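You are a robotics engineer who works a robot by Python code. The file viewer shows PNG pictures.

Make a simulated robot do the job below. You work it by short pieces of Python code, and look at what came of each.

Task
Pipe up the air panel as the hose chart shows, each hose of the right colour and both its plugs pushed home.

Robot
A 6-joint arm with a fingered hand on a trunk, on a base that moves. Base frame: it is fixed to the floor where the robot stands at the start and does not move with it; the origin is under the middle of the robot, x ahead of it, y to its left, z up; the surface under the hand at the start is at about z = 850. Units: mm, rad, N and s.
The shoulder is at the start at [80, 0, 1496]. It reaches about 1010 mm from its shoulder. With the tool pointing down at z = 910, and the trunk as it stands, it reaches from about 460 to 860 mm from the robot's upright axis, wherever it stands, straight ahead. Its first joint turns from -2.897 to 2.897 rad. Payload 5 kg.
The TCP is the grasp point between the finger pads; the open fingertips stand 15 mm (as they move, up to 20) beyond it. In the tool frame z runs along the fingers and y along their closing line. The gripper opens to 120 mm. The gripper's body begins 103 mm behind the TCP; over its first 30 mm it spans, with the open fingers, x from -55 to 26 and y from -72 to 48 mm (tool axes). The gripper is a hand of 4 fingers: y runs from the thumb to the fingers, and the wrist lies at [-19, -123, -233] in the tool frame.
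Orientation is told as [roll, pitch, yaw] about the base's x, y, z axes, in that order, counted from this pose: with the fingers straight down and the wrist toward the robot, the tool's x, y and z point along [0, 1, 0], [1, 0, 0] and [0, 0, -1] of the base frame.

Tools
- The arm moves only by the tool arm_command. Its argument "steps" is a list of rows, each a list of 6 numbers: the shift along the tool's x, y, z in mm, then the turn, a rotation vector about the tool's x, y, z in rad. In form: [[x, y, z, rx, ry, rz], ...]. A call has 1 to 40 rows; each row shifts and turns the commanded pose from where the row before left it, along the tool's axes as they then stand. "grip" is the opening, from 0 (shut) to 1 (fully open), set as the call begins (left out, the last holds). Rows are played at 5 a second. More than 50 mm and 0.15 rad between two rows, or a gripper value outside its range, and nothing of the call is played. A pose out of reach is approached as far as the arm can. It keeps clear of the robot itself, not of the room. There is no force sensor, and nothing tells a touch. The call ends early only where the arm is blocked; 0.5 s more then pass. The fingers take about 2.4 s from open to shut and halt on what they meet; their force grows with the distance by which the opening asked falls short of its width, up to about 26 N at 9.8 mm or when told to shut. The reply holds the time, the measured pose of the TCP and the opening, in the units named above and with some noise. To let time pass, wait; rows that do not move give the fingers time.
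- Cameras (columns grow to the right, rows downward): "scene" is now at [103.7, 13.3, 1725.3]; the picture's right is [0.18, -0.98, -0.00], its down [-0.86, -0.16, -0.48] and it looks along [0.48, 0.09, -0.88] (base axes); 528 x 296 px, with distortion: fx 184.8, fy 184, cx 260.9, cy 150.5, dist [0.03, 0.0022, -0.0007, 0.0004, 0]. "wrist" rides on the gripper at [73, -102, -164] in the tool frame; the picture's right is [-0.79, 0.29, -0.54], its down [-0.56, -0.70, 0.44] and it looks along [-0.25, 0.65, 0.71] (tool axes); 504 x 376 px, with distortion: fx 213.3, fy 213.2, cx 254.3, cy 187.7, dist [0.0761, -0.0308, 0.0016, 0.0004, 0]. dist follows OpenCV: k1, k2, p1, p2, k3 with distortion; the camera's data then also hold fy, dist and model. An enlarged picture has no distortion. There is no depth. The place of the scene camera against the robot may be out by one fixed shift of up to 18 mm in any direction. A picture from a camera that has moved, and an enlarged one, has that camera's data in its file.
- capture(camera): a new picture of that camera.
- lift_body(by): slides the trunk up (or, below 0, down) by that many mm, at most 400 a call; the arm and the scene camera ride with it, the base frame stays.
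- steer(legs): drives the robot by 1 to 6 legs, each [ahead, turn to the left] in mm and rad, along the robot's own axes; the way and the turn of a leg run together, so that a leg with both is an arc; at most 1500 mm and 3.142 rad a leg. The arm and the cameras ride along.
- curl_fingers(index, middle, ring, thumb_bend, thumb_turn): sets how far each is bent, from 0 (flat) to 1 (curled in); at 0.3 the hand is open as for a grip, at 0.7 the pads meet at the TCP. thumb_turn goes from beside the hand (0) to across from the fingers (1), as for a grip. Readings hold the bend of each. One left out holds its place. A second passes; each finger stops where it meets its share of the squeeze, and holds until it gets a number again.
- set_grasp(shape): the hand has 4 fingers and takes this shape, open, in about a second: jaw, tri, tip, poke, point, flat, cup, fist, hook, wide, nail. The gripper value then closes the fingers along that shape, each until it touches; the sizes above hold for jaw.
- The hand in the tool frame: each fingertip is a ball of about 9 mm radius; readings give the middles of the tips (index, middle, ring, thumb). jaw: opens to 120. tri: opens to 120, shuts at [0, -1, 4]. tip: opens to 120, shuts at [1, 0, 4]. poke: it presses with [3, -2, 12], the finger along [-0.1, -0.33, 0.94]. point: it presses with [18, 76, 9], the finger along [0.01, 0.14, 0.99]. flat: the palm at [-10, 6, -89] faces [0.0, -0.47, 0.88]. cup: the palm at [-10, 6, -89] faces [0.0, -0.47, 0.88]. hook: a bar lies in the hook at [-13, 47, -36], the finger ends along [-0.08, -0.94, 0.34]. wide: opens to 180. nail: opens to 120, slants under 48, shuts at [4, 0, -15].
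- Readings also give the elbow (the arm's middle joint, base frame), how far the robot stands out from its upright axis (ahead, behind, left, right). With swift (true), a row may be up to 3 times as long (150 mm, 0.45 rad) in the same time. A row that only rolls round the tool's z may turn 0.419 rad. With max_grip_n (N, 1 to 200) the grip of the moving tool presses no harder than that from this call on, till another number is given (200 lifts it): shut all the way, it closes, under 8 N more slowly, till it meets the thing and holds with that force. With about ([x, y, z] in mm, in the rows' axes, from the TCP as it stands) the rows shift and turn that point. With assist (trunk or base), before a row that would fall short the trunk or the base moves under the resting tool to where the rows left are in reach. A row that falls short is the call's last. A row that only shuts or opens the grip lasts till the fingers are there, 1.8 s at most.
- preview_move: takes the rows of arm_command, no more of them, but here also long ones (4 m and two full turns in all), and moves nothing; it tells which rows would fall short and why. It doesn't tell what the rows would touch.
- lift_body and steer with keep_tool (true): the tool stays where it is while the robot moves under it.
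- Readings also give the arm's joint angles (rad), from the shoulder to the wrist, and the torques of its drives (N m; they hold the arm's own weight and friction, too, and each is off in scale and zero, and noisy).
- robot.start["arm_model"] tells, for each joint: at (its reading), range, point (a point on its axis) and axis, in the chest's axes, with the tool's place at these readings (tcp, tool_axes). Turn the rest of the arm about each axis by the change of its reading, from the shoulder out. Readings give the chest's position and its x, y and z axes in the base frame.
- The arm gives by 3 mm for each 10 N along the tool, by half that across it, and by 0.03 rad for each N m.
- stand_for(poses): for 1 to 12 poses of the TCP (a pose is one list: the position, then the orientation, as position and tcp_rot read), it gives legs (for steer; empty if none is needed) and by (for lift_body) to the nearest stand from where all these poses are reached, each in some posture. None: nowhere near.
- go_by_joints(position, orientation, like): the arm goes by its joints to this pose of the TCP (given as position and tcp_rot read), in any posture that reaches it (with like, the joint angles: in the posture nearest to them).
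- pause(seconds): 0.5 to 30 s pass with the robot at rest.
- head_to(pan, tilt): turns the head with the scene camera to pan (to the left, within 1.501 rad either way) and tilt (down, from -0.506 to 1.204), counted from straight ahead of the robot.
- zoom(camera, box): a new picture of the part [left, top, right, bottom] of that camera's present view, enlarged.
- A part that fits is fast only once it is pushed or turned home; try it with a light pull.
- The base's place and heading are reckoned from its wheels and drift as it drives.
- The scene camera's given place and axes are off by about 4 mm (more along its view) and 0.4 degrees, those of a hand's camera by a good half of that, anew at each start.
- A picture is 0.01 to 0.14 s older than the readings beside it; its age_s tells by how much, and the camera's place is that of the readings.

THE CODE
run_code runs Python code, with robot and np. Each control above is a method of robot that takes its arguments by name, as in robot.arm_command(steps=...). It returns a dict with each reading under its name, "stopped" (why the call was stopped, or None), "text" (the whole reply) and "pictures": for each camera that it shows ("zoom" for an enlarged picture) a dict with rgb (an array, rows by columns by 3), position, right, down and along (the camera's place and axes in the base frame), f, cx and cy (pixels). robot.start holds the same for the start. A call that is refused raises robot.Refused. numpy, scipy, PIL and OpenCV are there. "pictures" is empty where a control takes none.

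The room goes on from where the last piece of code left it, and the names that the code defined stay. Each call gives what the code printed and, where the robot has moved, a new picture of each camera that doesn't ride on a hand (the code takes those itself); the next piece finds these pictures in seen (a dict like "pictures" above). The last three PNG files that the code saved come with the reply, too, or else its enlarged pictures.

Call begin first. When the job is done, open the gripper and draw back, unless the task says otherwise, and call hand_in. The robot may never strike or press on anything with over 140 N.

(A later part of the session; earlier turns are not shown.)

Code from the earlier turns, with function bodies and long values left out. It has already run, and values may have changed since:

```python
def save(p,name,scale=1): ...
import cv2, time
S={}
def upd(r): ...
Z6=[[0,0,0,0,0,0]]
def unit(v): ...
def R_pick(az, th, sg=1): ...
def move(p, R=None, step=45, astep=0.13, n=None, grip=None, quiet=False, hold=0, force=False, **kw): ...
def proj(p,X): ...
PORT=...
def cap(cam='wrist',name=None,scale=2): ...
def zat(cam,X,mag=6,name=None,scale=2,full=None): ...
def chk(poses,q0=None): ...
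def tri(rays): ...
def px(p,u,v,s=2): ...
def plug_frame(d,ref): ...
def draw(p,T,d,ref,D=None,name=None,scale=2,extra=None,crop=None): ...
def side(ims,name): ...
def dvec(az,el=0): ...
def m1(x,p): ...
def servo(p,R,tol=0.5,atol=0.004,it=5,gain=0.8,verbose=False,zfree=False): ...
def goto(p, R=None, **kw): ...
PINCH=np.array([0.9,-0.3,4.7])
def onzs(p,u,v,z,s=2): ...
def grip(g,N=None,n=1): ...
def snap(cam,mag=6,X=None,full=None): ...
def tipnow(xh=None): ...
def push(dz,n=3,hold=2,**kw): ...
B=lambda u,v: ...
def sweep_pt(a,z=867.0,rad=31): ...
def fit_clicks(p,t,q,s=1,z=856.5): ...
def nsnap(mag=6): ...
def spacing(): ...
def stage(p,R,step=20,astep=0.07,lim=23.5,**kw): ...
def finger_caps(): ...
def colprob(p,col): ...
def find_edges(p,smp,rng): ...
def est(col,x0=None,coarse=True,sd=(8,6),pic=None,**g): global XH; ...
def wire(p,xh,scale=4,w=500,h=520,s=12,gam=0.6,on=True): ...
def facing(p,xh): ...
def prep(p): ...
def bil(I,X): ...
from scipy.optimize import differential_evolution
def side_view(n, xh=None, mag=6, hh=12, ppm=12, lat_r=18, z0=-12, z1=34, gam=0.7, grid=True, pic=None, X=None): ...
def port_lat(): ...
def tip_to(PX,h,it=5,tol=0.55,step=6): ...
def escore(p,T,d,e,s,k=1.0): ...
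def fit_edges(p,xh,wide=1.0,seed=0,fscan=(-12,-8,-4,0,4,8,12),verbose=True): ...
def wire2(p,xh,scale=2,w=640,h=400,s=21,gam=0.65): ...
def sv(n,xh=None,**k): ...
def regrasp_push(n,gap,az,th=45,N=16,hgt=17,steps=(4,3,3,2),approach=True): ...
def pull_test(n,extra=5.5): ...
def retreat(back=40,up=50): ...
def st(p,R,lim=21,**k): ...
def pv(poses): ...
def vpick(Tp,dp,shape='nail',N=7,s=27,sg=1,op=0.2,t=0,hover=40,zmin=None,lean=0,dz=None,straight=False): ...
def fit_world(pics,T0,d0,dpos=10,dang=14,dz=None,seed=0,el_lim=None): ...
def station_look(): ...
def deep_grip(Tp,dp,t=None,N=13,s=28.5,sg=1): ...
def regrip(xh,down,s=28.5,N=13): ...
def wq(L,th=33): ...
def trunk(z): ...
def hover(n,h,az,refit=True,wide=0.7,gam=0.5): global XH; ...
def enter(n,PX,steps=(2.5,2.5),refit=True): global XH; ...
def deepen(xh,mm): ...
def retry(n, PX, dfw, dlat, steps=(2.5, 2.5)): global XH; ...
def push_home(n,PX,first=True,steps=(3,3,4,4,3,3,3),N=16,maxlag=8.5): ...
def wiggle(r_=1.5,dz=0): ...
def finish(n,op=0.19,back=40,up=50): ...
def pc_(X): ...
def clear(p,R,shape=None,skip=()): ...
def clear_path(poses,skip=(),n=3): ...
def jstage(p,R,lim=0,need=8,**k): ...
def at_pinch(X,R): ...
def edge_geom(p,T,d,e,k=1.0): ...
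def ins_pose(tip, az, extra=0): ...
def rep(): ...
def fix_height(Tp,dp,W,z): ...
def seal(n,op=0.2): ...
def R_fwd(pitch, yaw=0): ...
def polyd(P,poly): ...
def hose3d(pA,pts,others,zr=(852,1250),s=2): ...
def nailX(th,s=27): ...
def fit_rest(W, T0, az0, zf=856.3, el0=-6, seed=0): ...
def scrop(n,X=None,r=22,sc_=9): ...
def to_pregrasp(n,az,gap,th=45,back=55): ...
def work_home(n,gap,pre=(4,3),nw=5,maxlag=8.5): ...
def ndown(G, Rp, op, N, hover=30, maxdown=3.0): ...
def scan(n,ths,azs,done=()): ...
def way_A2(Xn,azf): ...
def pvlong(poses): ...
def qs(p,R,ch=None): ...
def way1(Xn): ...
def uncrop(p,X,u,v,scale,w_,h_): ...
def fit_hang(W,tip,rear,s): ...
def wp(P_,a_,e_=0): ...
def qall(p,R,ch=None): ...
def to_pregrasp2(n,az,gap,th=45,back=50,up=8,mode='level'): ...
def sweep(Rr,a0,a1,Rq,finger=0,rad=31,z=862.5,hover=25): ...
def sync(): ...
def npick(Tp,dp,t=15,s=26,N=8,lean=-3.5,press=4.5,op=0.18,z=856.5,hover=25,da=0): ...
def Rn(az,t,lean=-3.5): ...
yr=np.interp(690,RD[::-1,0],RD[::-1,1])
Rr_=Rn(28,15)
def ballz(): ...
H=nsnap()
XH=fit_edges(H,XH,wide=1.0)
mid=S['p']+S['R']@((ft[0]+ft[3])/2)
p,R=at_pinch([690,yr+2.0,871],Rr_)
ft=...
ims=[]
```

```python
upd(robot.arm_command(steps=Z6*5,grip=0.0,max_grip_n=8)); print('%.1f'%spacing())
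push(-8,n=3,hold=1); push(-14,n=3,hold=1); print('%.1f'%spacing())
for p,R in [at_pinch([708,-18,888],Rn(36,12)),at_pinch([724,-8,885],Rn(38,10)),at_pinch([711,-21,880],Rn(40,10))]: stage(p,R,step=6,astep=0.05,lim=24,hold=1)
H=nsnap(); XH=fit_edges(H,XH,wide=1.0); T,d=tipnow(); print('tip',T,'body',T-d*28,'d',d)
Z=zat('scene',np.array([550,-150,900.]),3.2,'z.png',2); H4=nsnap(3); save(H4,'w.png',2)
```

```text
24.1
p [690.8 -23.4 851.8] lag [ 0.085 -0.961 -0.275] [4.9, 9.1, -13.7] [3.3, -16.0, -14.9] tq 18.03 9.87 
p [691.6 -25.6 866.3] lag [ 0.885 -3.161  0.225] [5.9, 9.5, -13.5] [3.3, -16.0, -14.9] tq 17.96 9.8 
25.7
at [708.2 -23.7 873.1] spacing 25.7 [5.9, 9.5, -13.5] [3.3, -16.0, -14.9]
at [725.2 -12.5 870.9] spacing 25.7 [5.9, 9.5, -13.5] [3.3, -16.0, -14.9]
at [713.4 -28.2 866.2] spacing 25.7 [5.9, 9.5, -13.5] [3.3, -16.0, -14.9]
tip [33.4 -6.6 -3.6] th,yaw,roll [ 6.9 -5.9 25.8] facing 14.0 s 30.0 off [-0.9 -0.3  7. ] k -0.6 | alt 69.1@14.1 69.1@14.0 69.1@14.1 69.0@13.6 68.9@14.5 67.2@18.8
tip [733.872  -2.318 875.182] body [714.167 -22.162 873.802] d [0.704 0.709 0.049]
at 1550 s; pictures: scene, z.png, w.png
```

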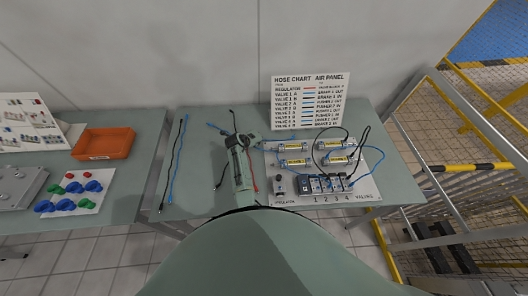

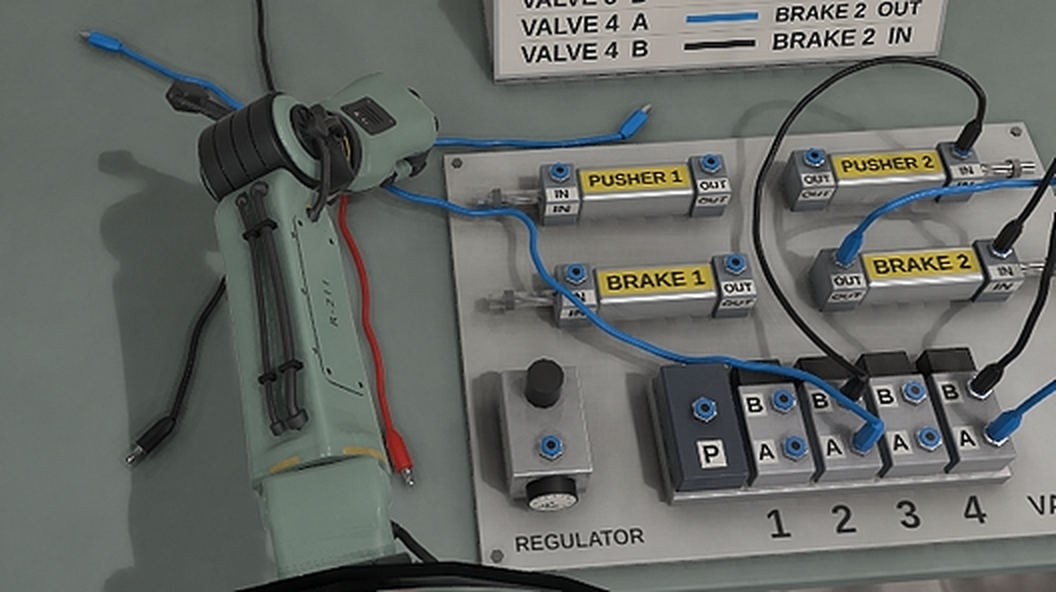

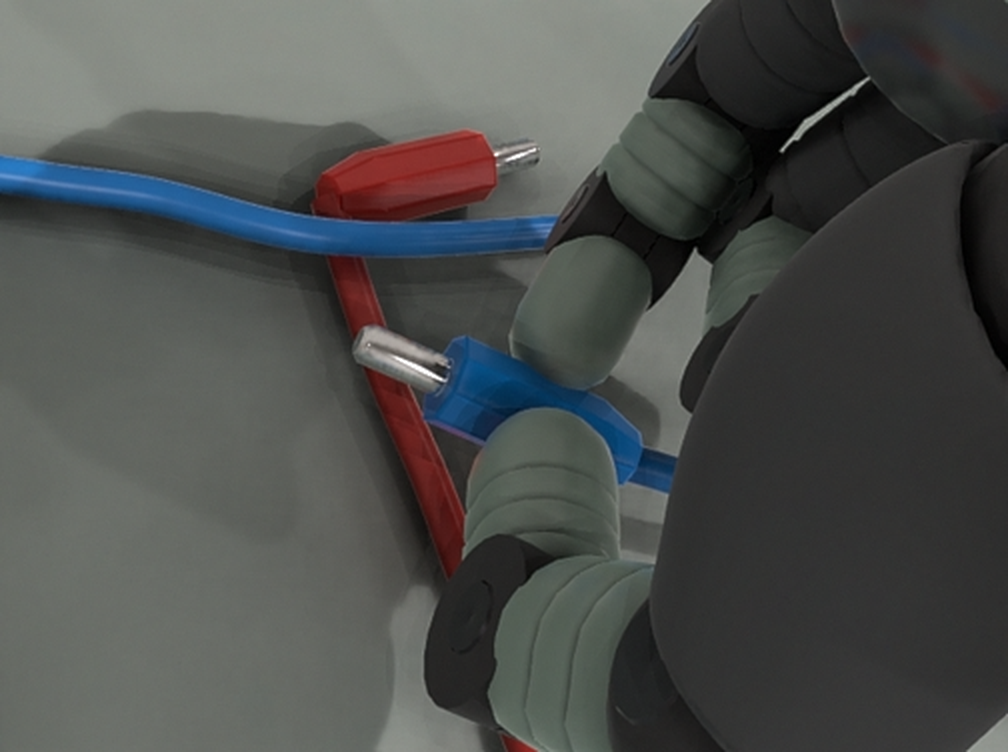

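```python
RD=np.array([onzs(H4,u,v,853,2) for u,v in [(352,280),(385,380),(415,450),(445,540)]]); print(RD.round(1))
yr=np.interp(713,RD[::-1,0],RD[::-1,1]); T,d=tipnow(); B=T-d*31
goto(S['p']+[0,yr-B[1],869-B[2]],step=4,hold=1,quiet=True); T,d=tipnow(); B=T-d*31; print(B)
goto(S['p']+[0,yr-B[1],862.8-B[2]],step=3,hold=1,quiet=True); T,d=tipnow(); B=T-d*31; print(B,ballz())
grip(0.2,8,0); a=nsnap(3)
move(S['pc']+[0,0,25],step=8,quiet=True); move(S['pc']-dvec(np.radians(42))*28+[0,0,22],step=12,hold=2,quiet=True)
b=snap('wrist',3,B); side([draw(a,None,None,None,scale=1.3),draw(b,None,None,None,scale=1.3)],'a.png')
```

```text
[[752.2 -19.3 853. ]
 [733.6 -15.6 853. ]
 [721.  -14.2 853. ]
 [706.2 -11.3 853. ]]
[711.956 -12.289 869.054]
[712.456 -12.589 861.654] [868.6 869. ]
grip 0.2 w 24.7 [3.5, 21.6, -14.1] [2.7, -22.3, -15.6]
at 1556 s; pictures: scene, a.png
```

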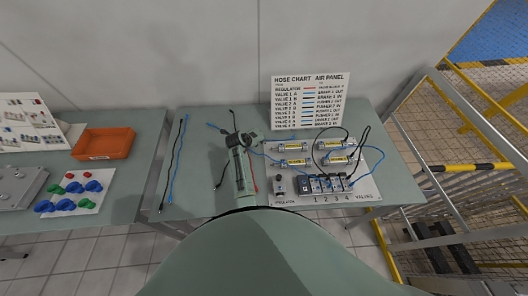

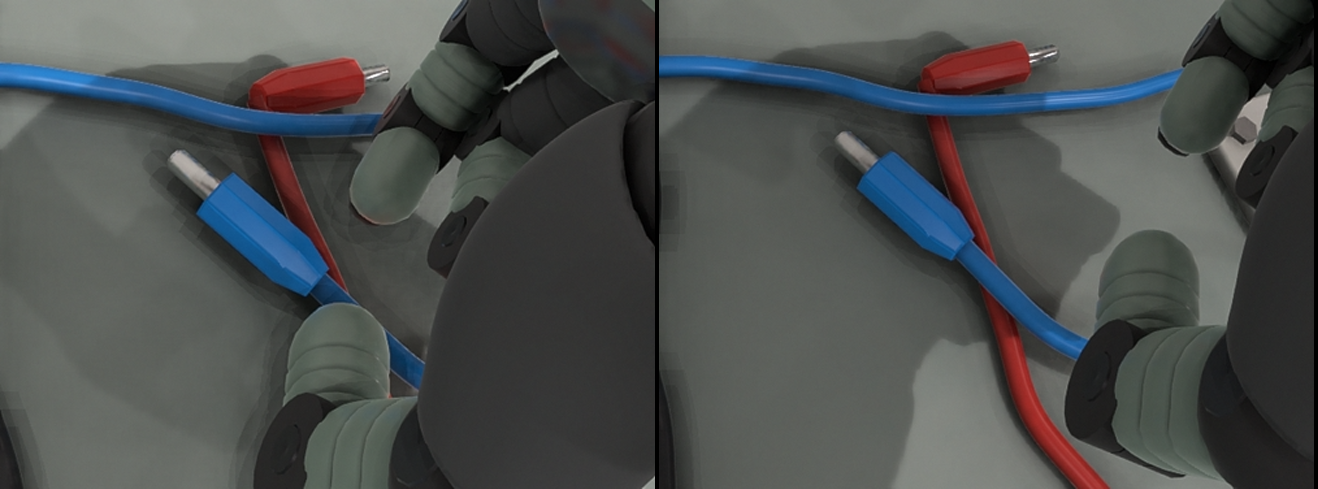

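```python
s_=1.3; off_=659
T0=onzs(b,842-off_,137,855,s_); Q0=onzs(b,962-off_,248,858,s_); print(T0,Q0,np.linalg.norm(T0-Q0)); d0=unit(T0-Q0)
Wz=snap('wrist',4,(T0+Q0)/2); Tp,dp,im=fit_rest(Wz,T0,np.arctan2(d0[1],d0[0]))
RD=np.array([onzs(b,u-off_,v,853,s_) for u,v in [(938,125),(950,170),(968,215),(997,310),(1015,370),(1040,425),(1090,480)]]); print(RD.round(1))
print([onzs(b,u-off_,v,859,s_).round() for u,v in [(1000,292),(1040,325),(1080,350)]])
Z=zat('scene',np.array([600,-150,900.]),3.5,'z.png',2); W=cap('wrist','w.png',2); side([im],'a.png')
```

```text
[758.647   6.536 855.   ] [715.674  -8.97  858.   ] 45.78308263563182
T [758.919   7.776 856.672] az 23.1 el 1.5 score 125.4
[[754.4 -21.  853. ]
 [739.7 -18.1 853. ]
 [725.2 -16.8 853. ]
 [697.7 -12.1 853. ]
 [681.8  -9.4 853. ]
 [667.   -8.9 853. ]
 [649.8 -14.2 853. ]]
[array([700., -13., 859.]), array([688., -18., 859.]), array([678., -25., 859.])]
at 1556 s; pictures: z.png, w.png, a.png
```

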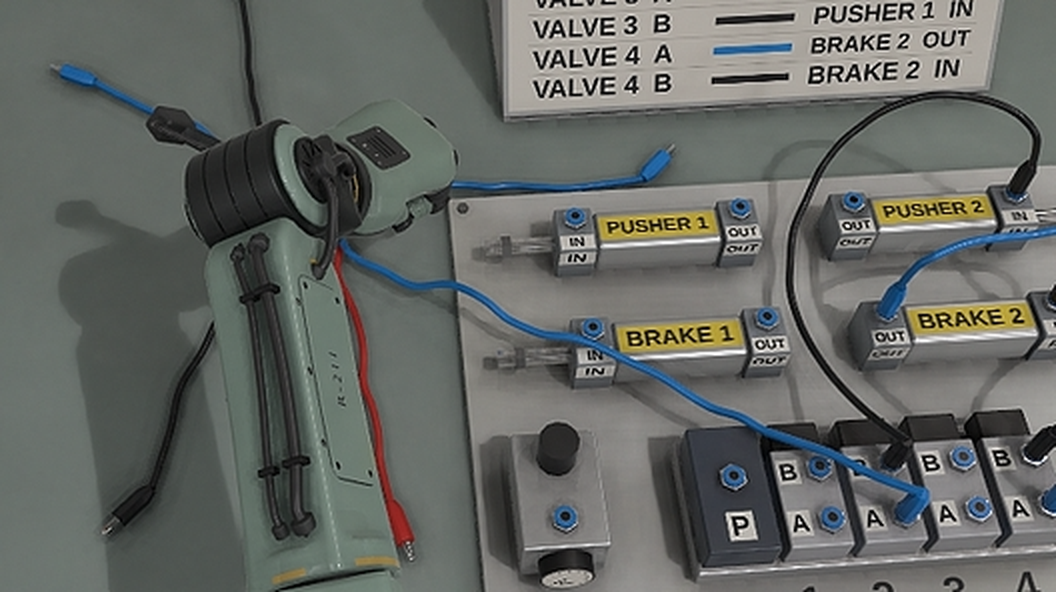

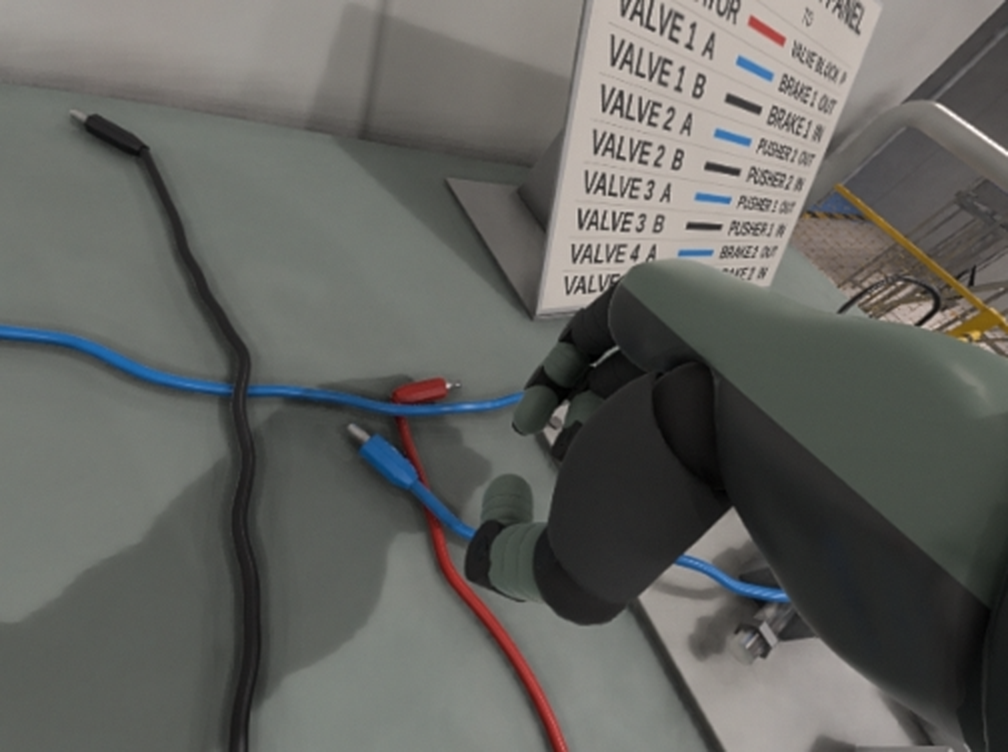

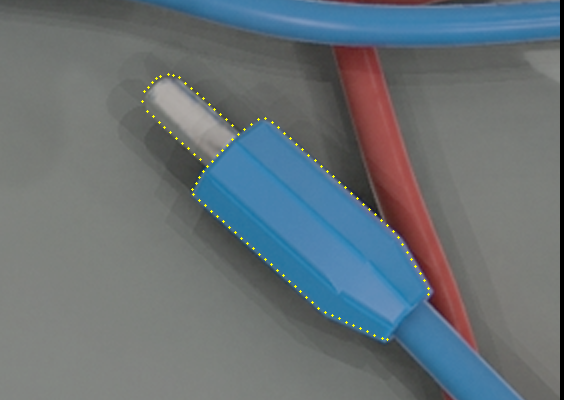

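```python
move(S['pc']+[0,0,45],step=20,quiet=True); upd(robot.set_grasp(shape='tip')); grip(0.17,4,0)
Rq=R_pick(np.radians(28),np.radians(3))
move(np.array([575,-150,965.]),Rq,step=25,hold=2,quiet=True); W1=cap('wrist','w.png',2.2)
move(np.array([560,-110,965.]),Rq,step=25,hold=2,quiet=True); W2=cap('wrist','w2.png',2.2)
```

```text
grip 0.17 w 20.8 [1.5, 19.2, 5.1] [0.1, -21.4, 2.1]
at 1564 s; pictures: scene, w.png, w2.png
```

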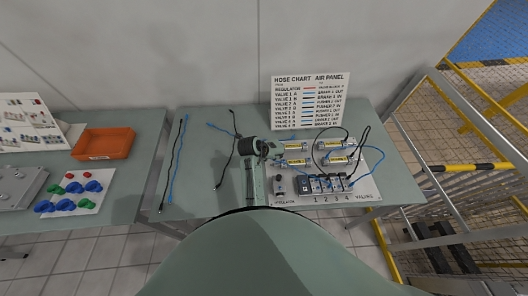

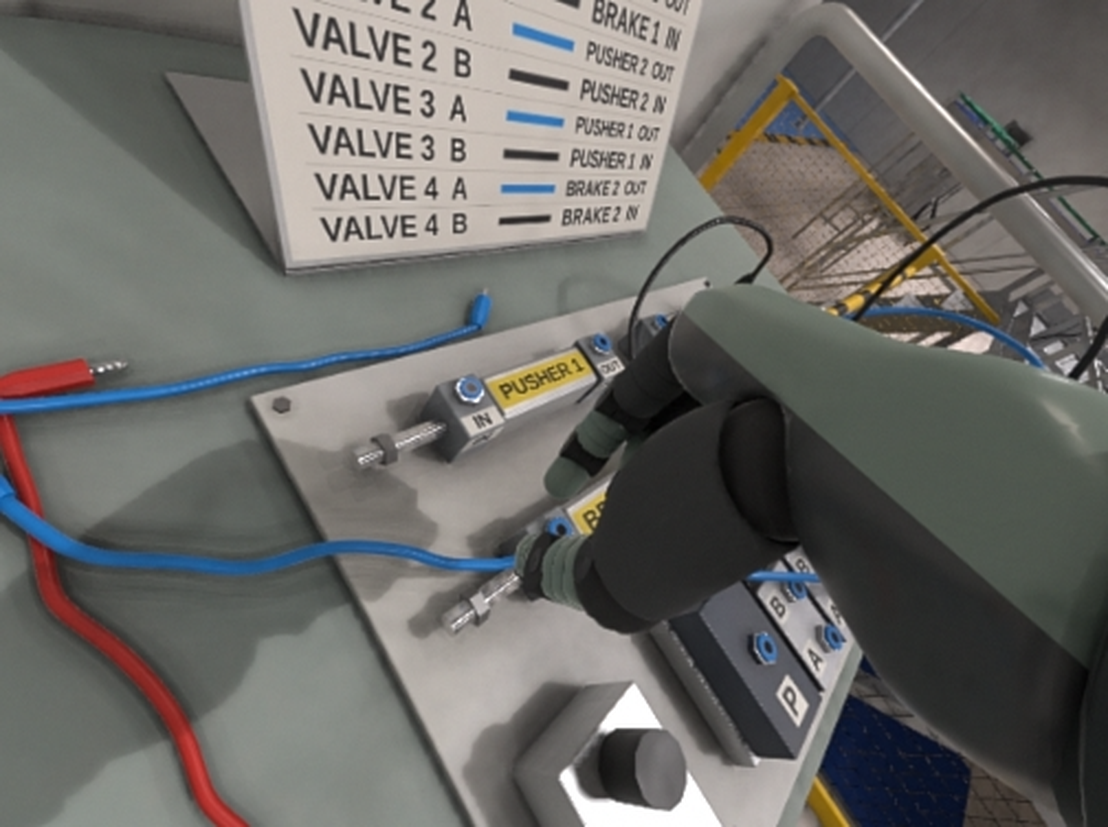

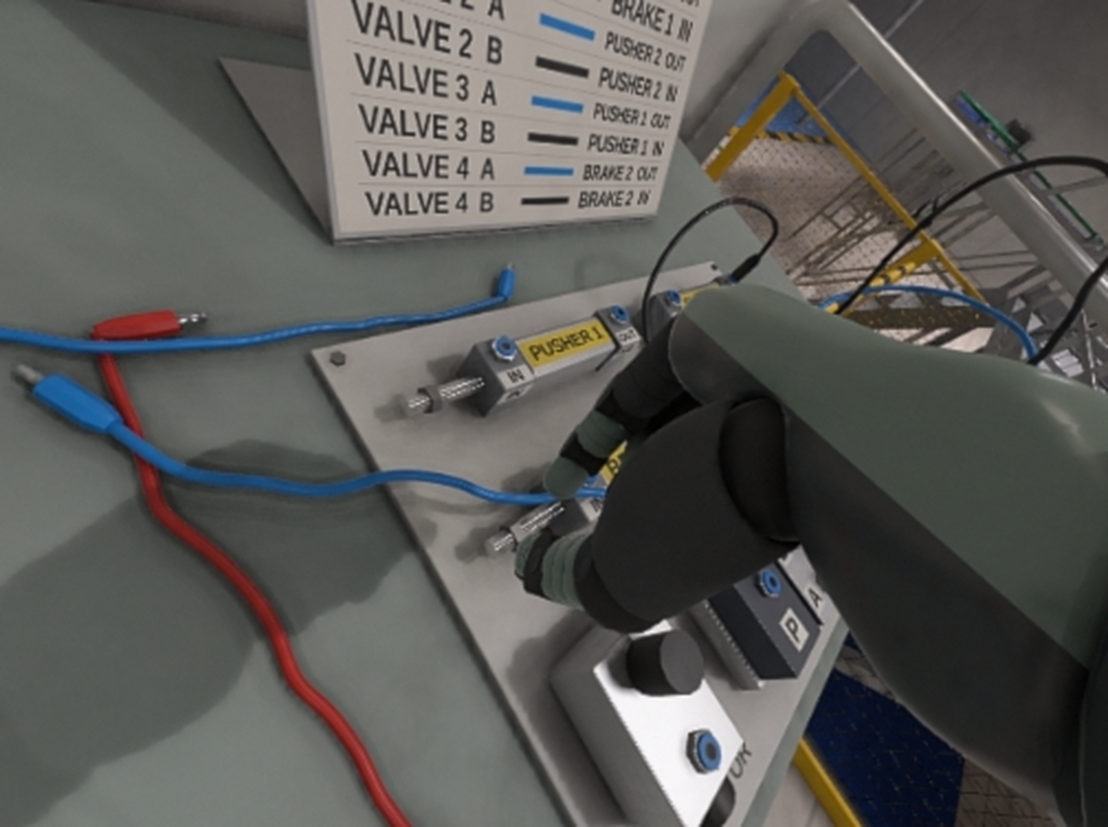

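```python
polyZ=np.array([(350,255),(380,275),(410,286),(450,285),(480,297),(510,322),(540,335),(580,342),(620,357)],float)*1.1
pol2=np.array([(180,470),(240,481),(310,490),(360,483),(410,476),(455,483),(490,495),(520,498),(545,496)],float)
B3d=hose3d(W1,[(180,562),(240,567),(300,556),(360,546),(410,553),(450,563),(490,566)],[(W2,pol2),(Z,polyZ)],s=2.2)
```

```text
(180, 562) [655. -44. 866.] res 1.6
(240, 567) [638. -59. 878.] res 1.2
(300, 556) [628. -78. 888.] res 0.9
(360, 546) [616. -97. 898.] res 0.2
(410, 553) [ 600. -111.  908.] res 1.1
(450, 563) [ 585. -125.  904.] res 0.3
(490, 566) [ 572. -141.  904.] res 1.9
at 1564 s; pictures: none, as the robot has not moved
```

```python
Rq=R_pick(np.radians(42),np.radians(5)); G=np.array([609,-103.5,901.]); Pg=G-Rq@PINCH
print(clear(Pg,Rq,shape='tip'))
move(Pg+[0,0,45],Rq,step=20,quiet=True); goto(Pg+[0,0,22],Rq,step=10,hold=1,quiet=True); servo(Pg+[0,0,22],Rq,tol=1.0,atol=.02,it=2)
a=snap('wrist',3,G); 
goto(Pg,Rq,step=6,hold=1,quiet=True); servo(Pg,Rq,tol=1.0,atol=.02,it=2); b=snap('wrist',3,G)
grip(0,8,2); print('spacing %.1f'%spacing()); c=snap('wrist',3,G)
side([draw(x,None,None,None,scale=1.0,extra=[G+[0,0,2]]) for x in (a,b,c)],'a.png')
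```

```text
[(23.0, 'p1rod', 1), (32.5, 'b1rod', 3), (39.8, 'panel', 0)]
servo left [-0.47   0.203 -0.196] [-0.004 -0.004  0.002] its 1
servo left [-1.87  -0.297  0.904] [-0.003  0.004 -0.003] its 1
grip 0 w 0.1 [3.1, 4.4, 4.7] [-1.8, -5.0, 4.6]
spacing 10.6
at 1573 s; pictures: scene, a.png
```

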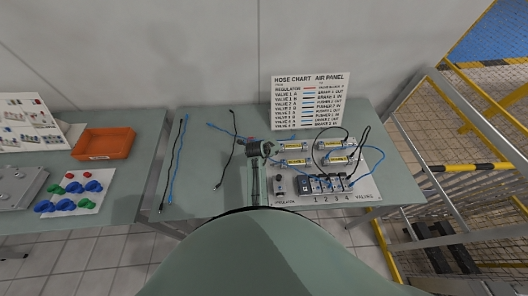

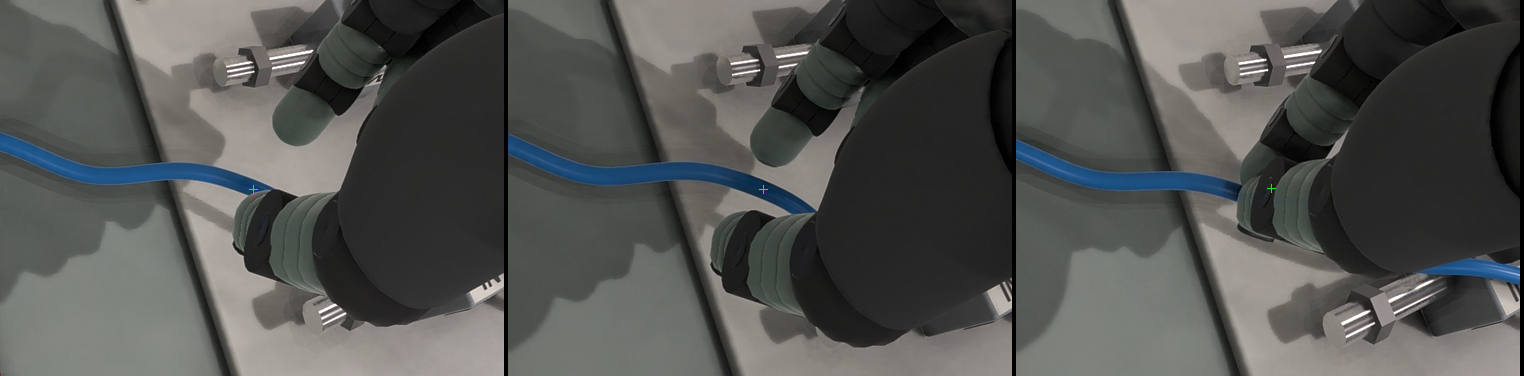

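```python
grip(0.19,8,0); a=snap('wrist',3,G); v=unit(G-a['position']); G=G+v*(-6/v[2]); print(G); Pg=G-Rq@PINCH
goto(Pg,Rq,step=6,hold=1,quiet=True); servo(Pg,Rq,tol=1.0,atol=.02,it=2); b=snap('wrist',3,G)
grip(0,8,2); print('spacing %.1f'%spacing()); c=snap('wrist',3,G)
side([draw(x,None,None,None,scale=1.0,extra=[G]) for x in (a,b,c)],'a.png')
```

```text
grip 0.19 w 22.7 [1.2, 20.6, 5.0] [0.0, -21.5, 2.5]
[ 609.857 -107.414  895.   ]
servo left [1.087 0.489 0.904] [ 0.003 -0.002  0.001] its 1
grip 0 w 0.0 [2.2, 7.0, 6.1] [0.4, -12.0, 4.7]
spacing 19.1
at 1582 s; pictures: scene, a.png
```

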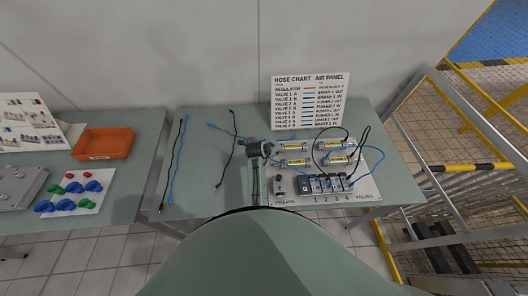

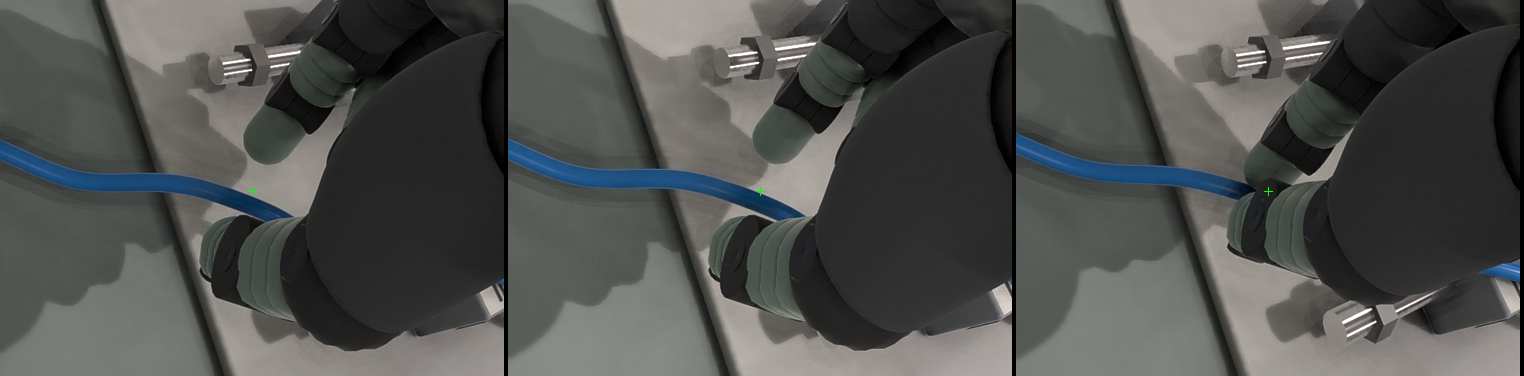

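```python
def tp(X,az,t): R=R_pick(np.radians(az),np.radians(t)); return np.array(X,float)-R@PINCH,R
stage(*tp([609,-112,940],42,10),step=10,lim=0,hold=1); a=cap('wrist')
if spacing()>17: stage(*tp([605,-130,1010],42,22),step=12,astep=0.05,lim=0,hold=2)
b=cap('wrist')
side([draw(x,None,None,None,scale=1.4) for x in (a,b)],'a.png'); Z=zat('scene',np.array([620,-150,900.]),3.2,'z.png',2)
```

```text
at [ 609.1 -115.4  945.1] spacing 19.1 [2.2, 7.0, 6.1] [0.4, -12.0, 4.7]
at [ 603.6 -134.4 1012.5] spacing 19.1 [2.2, 7.0, 6.1] [0.4, -12.0, 4.7]
at 1586 s; pictures: scene, a.png, z.png
```

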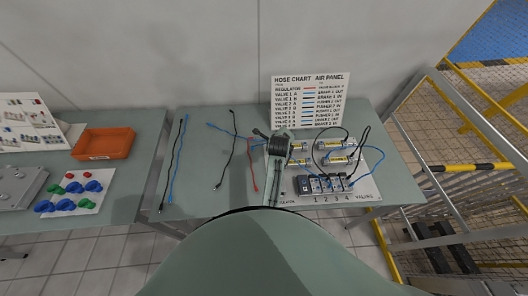

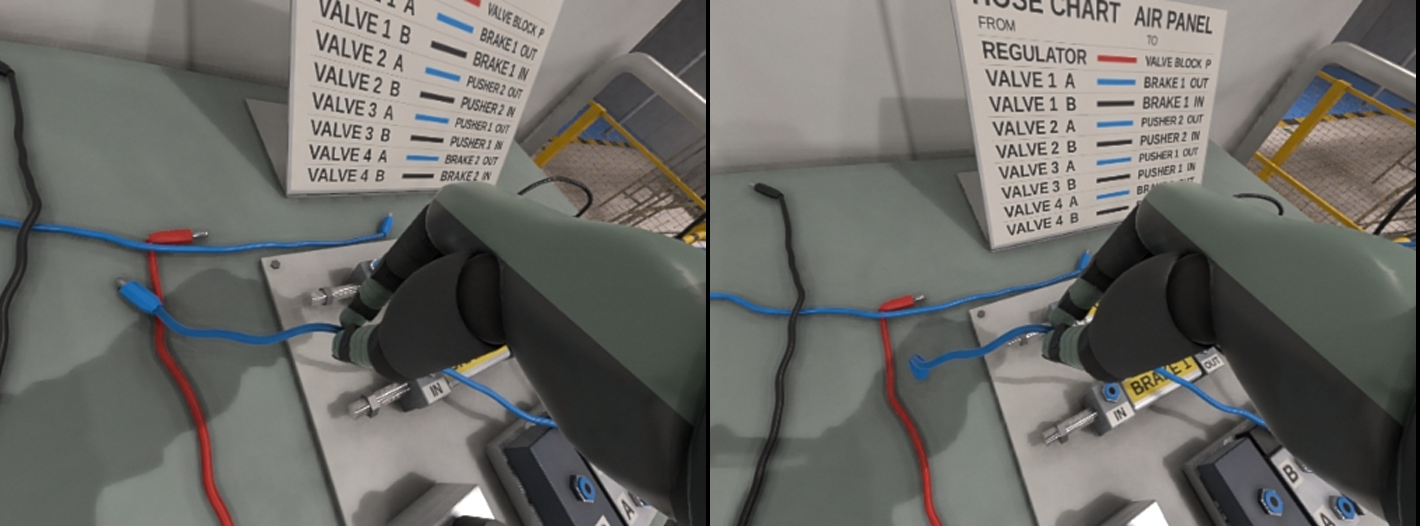

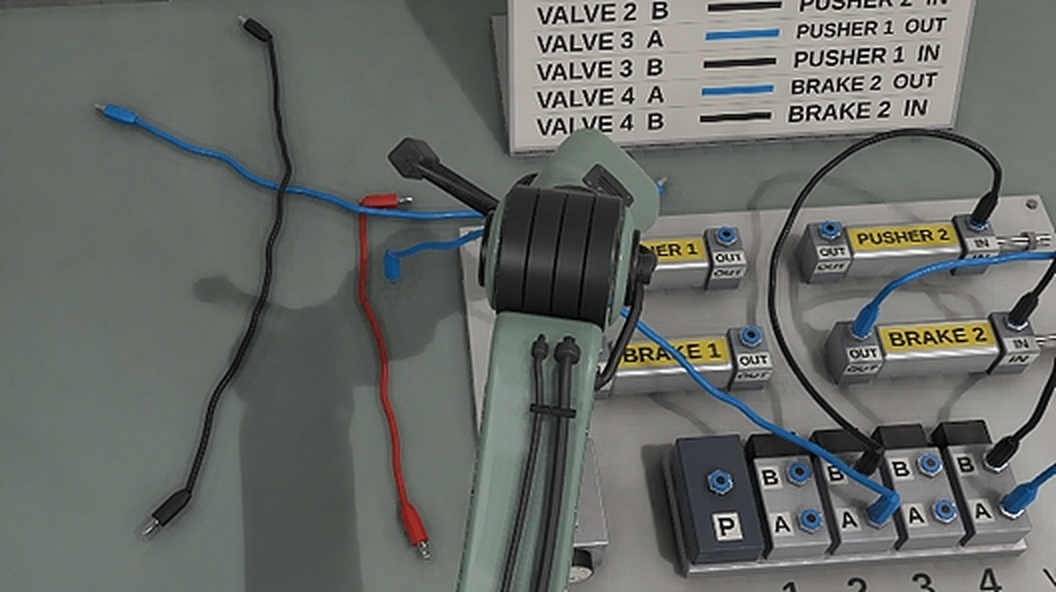

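```python
stage(*tp([605,-135,1050],42,22),step=10,lim=17,hold=6)
Wf=cap('wrist'); Zs=zat('scene',np.array([675,-50,915.]),6); 
Wz=snap('wrist',6,np.array([675,-50,915.]))
side([draw(Wz,None,None,None,scale=1.4),draw(Zs,None,None,None,scale=1.4)],'a.png')
for azh in (-30,-15,0,15):
    for t_ in (10,22,35):
        X=PORT['p2out']-115*dvec(np.radians(azh+10))+[0,0,160]; print(azh,t_,X.round(),qall(*tp(X,azh,t_)))
```

```text
at [ 605.  -140.4 1052.8] spacing 19.1 [2.2, 7.0, 6.1] [0.4, -12.0, 4.7]
-30 10 [ 541. -376. 1067.] [array([ 0.47,  0.48,  0.  ,  1.68, -0.7 , -1.92,  1.35])]
-30 22 [ 541. -376. 1067.] [array([ 0.47,  0.36,  0.  ,  1.82, -0.68, -1.78,  1.47])]
-30 35 [ 541. -376. 1067.] [array([ 0.46,  0.23,  0.  ,  1.92, -0.68, -1.58,  1.63])]
-15 10 [ 534. -406. 1067.] [array([ 0.57,  0.44,  0.  ,  1.75, -0.57, -1.77,  1.08])]
-15 22 [ 534. -406. 1067.] [array([ 0.6 ,  0.32,  0.  ,  1.88, -0.49, -1.62,  1.19])]
-15 35 [ 534. -406. 1067.] [array([ 0.63,  0.2 ,  0.  ,  1.97, -0.41, -1.4 ,  1.31])]
0 10 [ 536. -436. 1067.] [array([ 0.67,  0.43,  0.  ,  1.76, -0.4 , -1.64,  0.82])]
0 22 [ 536. -436. 1067.] [array([ 0.73,  0.34,  0.  ,  1.86, -0.25, -1.5 ,  0.89])]
0 35 [ 536. -436. 1067.] [array([ 0.8 ,  0.23,  0.  ,  1.92, -0.09, -1.3 ,  0.96])]
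15 10 [ 545. -464. 1067.] [array([ 0.77,  0.47,  0.  ,  1.7 , -0.19, -1.53,  0.54])]
15 22 [ 545. -464. 1067.] [array([ 0.85,  0.4 ,  0.  ,  1.76,  0.  , -1.42,  0.59])]
15 35 [ 545. -464. 1067.] [array([ 0.93,  0.33,  0.  ,  1.77,  0.22, -1.27,  0.61])]
at 1589 s; pictures: scene, a.png
```

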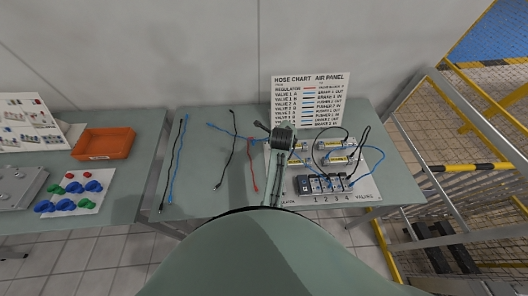

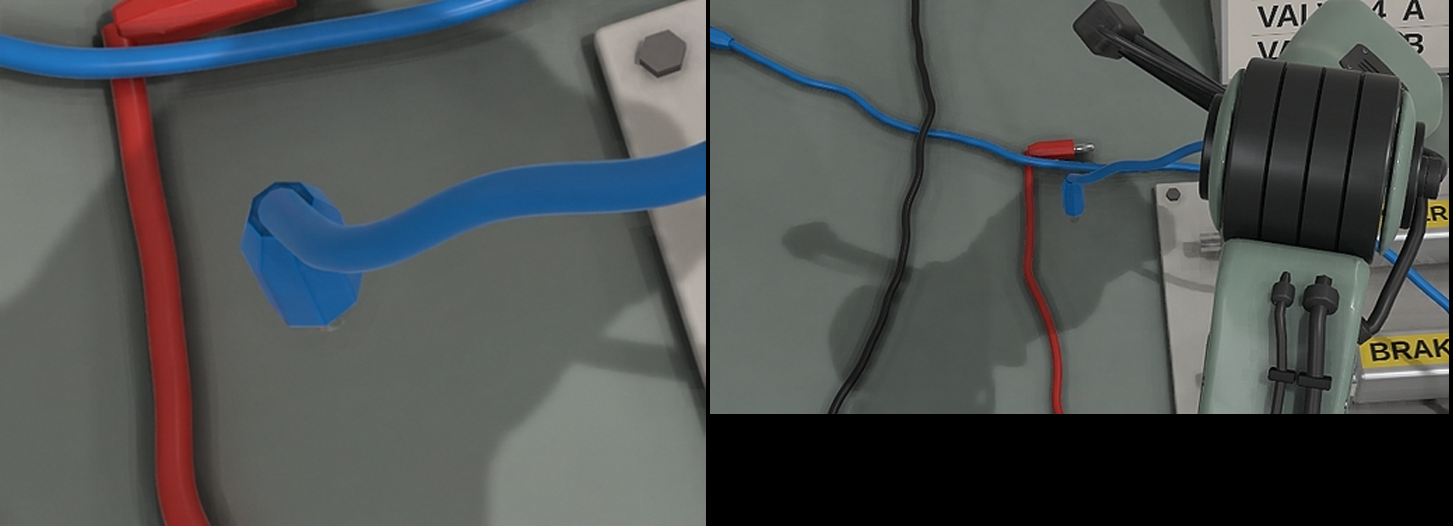

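```python
Xr,e=tri([px(Wz,278,207,1.4),px(Zs,1073-710,181,1.4)]); print(Xr,e)
Xf,e=tri([px(Wz,318,290,1.4),px(Zs,1074-710,208,1.4)]); print(Xf,e)
best_=None
for dzz in (-20,0,20):
    o,dd=px(Wz,278,207,1.4); X0=Xr+dd*dzz
    T,d,ims=fit_world([Wz],X0+[0,0,-46],dvec(0,np.radians(-89.0)),dpos=14,dang=179,el_lim=14,seed=1)
    print(T-d*46, proj(Zs,T-d*46)*1.4+[710,0], proj(Zs,T-d*14)*1.4+[710,0])
side(ims,'a.png')
```

```text
[674.296 -45.379 946.16 ] [1.3, 1.3]
[669.494 -45.439 923.104] [0.51, 0.51]
T [672.192 -44.56  904.727] az 166.7 el -89.5 score 86.4 shift []
[672.591 -44.655 950.726] [[1069.77   178.286]] [[1071.421  208.187]]
T [672.206 -44.568 904.683] az 168.8 el -89.5 score 86.4 shift []
[672.614 -44.649 950.682] [[1069.759  178.299]] [[1071.426  208.204]]
T [675.173 -44.256 896.537] az -179.3 el -88.2 score 83.6 shift []
[676.593 -44.24  942.516] [[1068.804  180.911]] [[1070.715  211.349]]
at 1589 s; pictures: a.png
```

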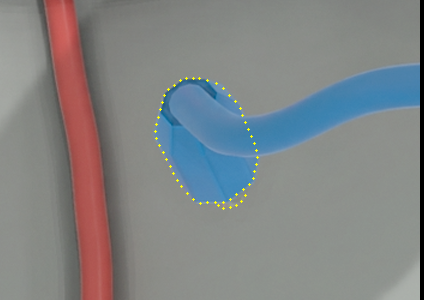

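```python
TD=S['R'].T@(np.array([673,-44.5,902.])-S['p']); print(TD)
def dp_(tip,az,t=22): R=R_pick(np.radians(az),np.radians(t)); return np.array(tip,float)-R@TD,R
P=[dp_([685,-80,965],38),dp_([690,-230,975],15),dp_([660,-350,985],-3),dp_(PORT['p2out']+[0,0,75],-10)]
print([p.round() for p,_ in P],clear_path(P),chk(P)[0],pv(P),[round(np.linalg.norm(p-[391,-366,946])) for p,R in P])
for p,R in P: stage(p,R,step=10,astep=0.04,lim=17)
upd(robot.arm_command(steps=Z6*6))
Wf=cap('wrist','w.png',2); Z=zat('scene',np.array([560,-380,940.]),3.2,'z.png',2)
```

```text
[ 49.994 -26.175 182.694]
[array([ 611., -171., 1116.]), array([ 586., -285., 1126.]), array([ 544., -370., 1136.]), array([ 531., -422., 1132.])] (157.1, 'p1', 0) 0.26274913035894976 True [339, 277, 244, 240]
at [ 611.  -174.1 1116.9] spacing 19.1 [2.2, 7.0, 6.1] [0.4, -12.0, 4.7]
at [ 584.4 -287.7 1124.4] spacing 19.1 [2.2, 7.0, 6.1] [0.4, -12.0, 4.7]
at [ 544.7 -372.  1135. ] spacing 19.1 [2.2, 7.0, 6.1] [0.4, -12.0, 4.7]
at [ 531.5 -424.2 1132.2] spacing 19.1 [2.2, 7.0, 6.1] [0.4, -12.0, 4.7]
at 1599 s; pictures: scene, w.png, z.png
```

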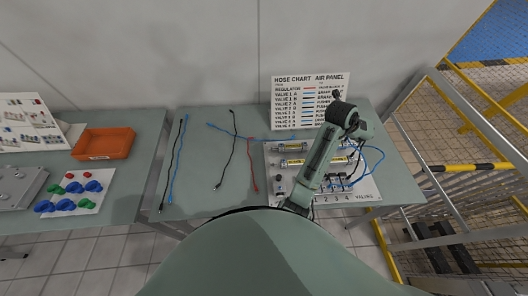

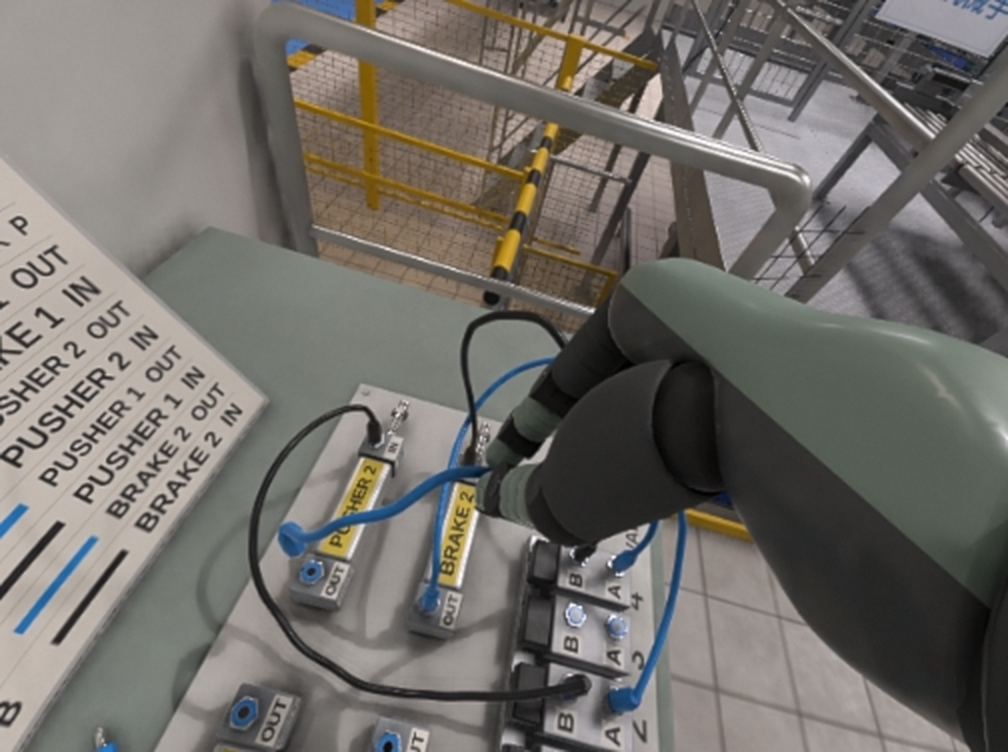

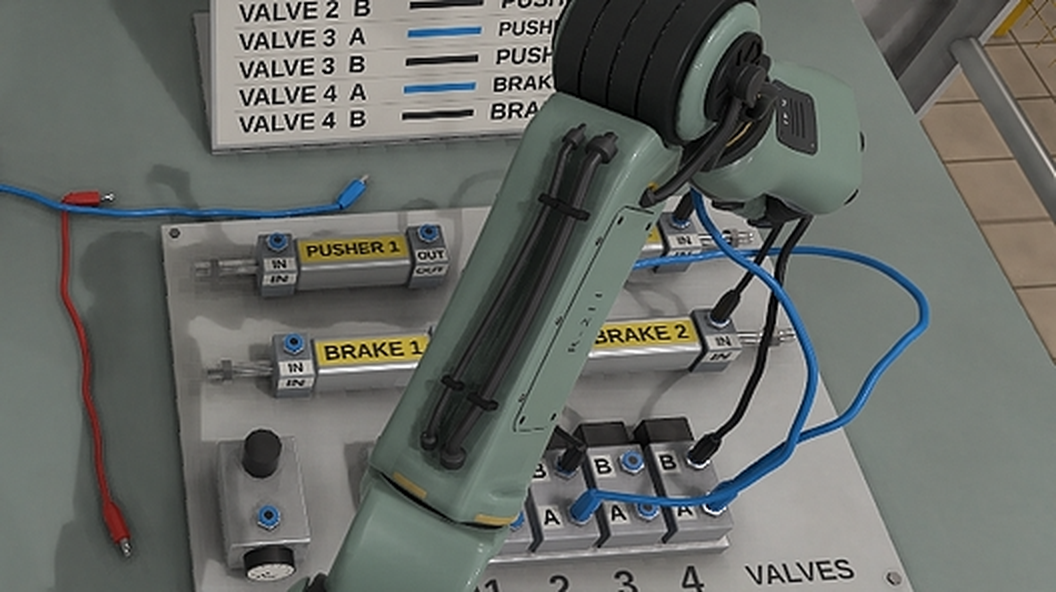

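```python
n='p2out'
def dsnap(X=None): return snap('wrist',6,(PORT[n]+[0,0,12]) if X is None else X)
def dfit(Wz,T0,dz=3,seed=1):
    return fit_world([Wz],T0,dvec(0,np.radians(-89.0)),dpos=9,dz=dz,dang=179,el_lim=9,seed=seed)
p,R=dp_(PORT[n]+[0,0,24],-10); stage(p,R,step=8,lim=17,hold=4)
Wz=dsnap(); T0=S['p']+S['R']@TD
im=draw(Wz,None,None,None,scale=2.5,extra=[PORT[n],T0,T0+[0,0,46]]); side([im],'a.png'); print(T0-PORT[n])
```

```text
at [ 531.2 -421.1 1082.3] spacing 19.1 [2.2, 7.0, 6.1] [0.4, -12.0, 4.7]
[-0.921  0.33  24.319]
at 1602 s; pictures: scene, a.png
```

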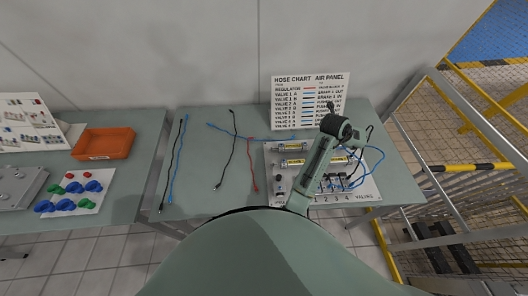

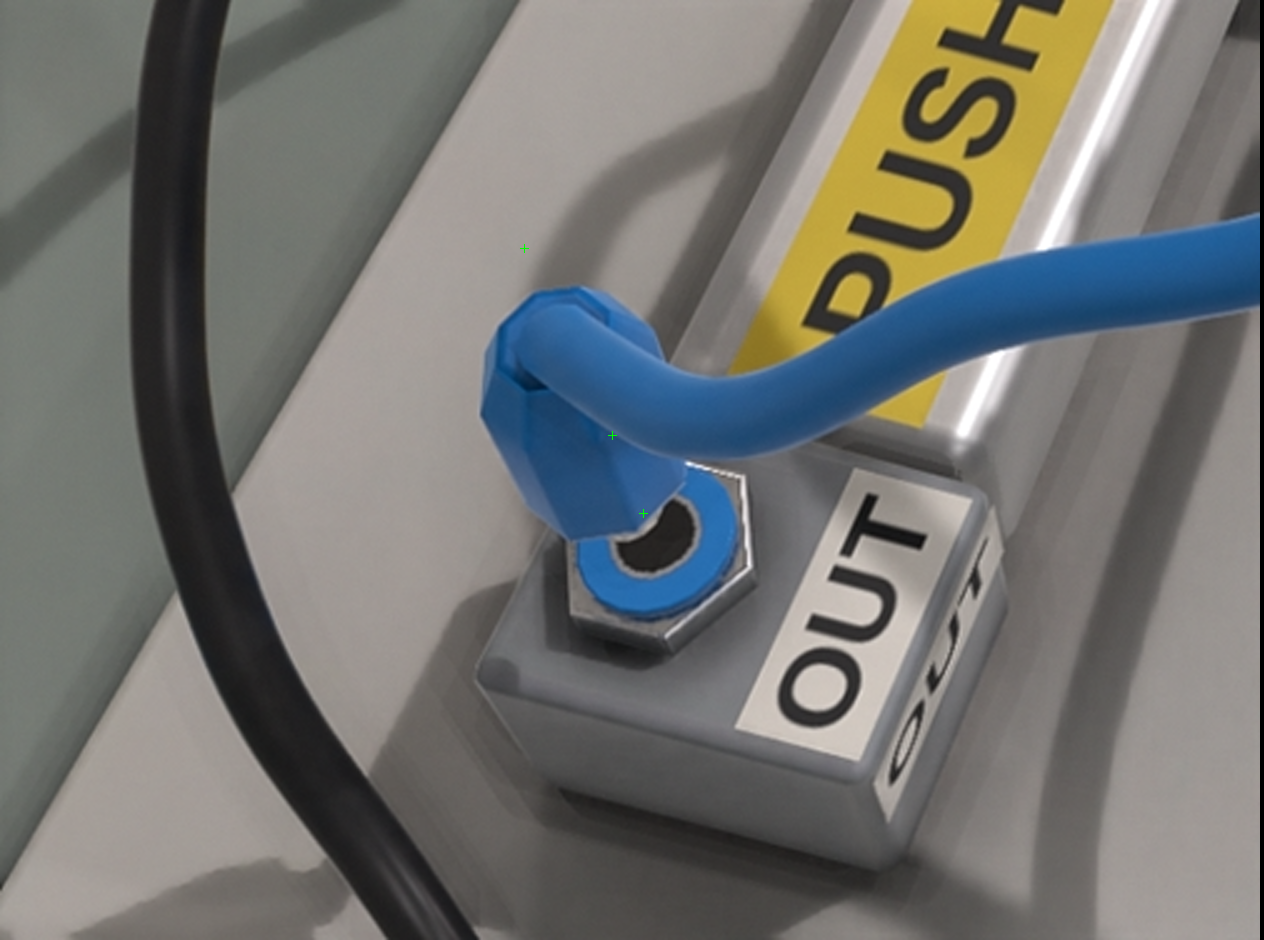

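```python
PXs=onzs(Wz,657,535,PORT[n][2],2.5); print('port seen',PXs-PORT[n])
o,dd=px(Wz,628,503,2.5)
for zz in (922,930,938):
    T0=o+dd*(zz-o[2])/dd[2]; T,d,ims=dfit(Wz,T0,dz=4); print('   rel',T-PXs)
T0=o+dd*(930-o[2])/dd[2]; T,d,ims=dfit(Wz,T0,dz=14); print('   rel',T-PXs)
e1,e2=plug_frame(d,np.array([1.,0,0]))
side(ims,'a.png')
```

```text
port seen [-2.152  1.77   0.   ]
T [ 637.594 -407.469  918.154] az -160.9 el -82.7 score 41.8 shift []
   rel [-9.166  6.555 11.466]
T [ 643.434 -409.26   929.938] az 1.6 el -89.8 score 74.2 shift []
   rel [-3.326  4.764 23.25 ]
T [ 642.291 -408.214  934.054] az -28.8 el -89.4 score 72.5 shift []
   rel [-4.469  5.81  27.366]
T [ 643.666 -409.598  928.716] az 101.8 el -89.9 score 73.7 shift []
   rel [-3.095  4.426 22.028]
at 1602 s; pictures: a.png
```

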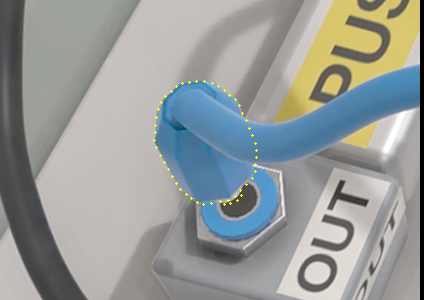

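```python
TD=S['R'].T@(T-S['p'])
def hole_px(Wz,guess):
    # centre of the blue collar from its visible outer rim, on the port's plane
    c=colprob(Wz,'blue'); g=cv2.GaussianBlur(c.astype(np.float32),(0,0),1.0); fw=unit(np.r_[(guess-Wz['position'])[:2],0]); a0=np.arctan2(-fw[1],-fw[0])
    A=a0+np.radians(np.arange(-75,76,5)); U=np.c_[np.cos(A),np.sin(A),0*A]
    def f(u): C=guess+[u[0],u[1],0]; return -(bil(g,proj(Wz,C+U*(u[2]-0.5)))-bil(g,proj(Wz,C+U*(u[2]+0.5)))).mean()+0.2*(u[2]-RCOL)**2
    r=differential_evolution(f,[(-3,3),(-3,3),(RCOL-1,RCOL+1)],seed=0,tol=1e-4); return guess+[r.x[0],r.x[1],0],r.x[2],-r.fun
RCOL=np.linalg.norm(onzs(Wz,600,597,PORT[n][2],2.5)-PXs)-0.3; print('collar r',RCOL)
goto(S['p']+[3.1,-4.4,-14],step=4,hold=5,quiet=True)
Wz=dsnap(); T,d,ims=dfit(Wz,S['p']+S['R']@TD,dz=1.5); C,r_,q_=hole_px(Wz,PXs); print('collar',C-PORT[n],r_,q_,'rel',T-C)
side([draw(Wz,None,None,None,scale=3,extra=[C,T],crop=(C+[0,0,15],700,620))],'a.png')
```

```text
collar r 6.7298947548093
T [ 646.408 -414.252  913.325] az 136.1 el -87.9 score 68.0 shift []
collar [-1.068  1.203  0.   ] 6.79802242771824 0.8369020914508556 rel [-1.436  0.339  6.637]
at 1604 s; pictures: scene, a.png
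```

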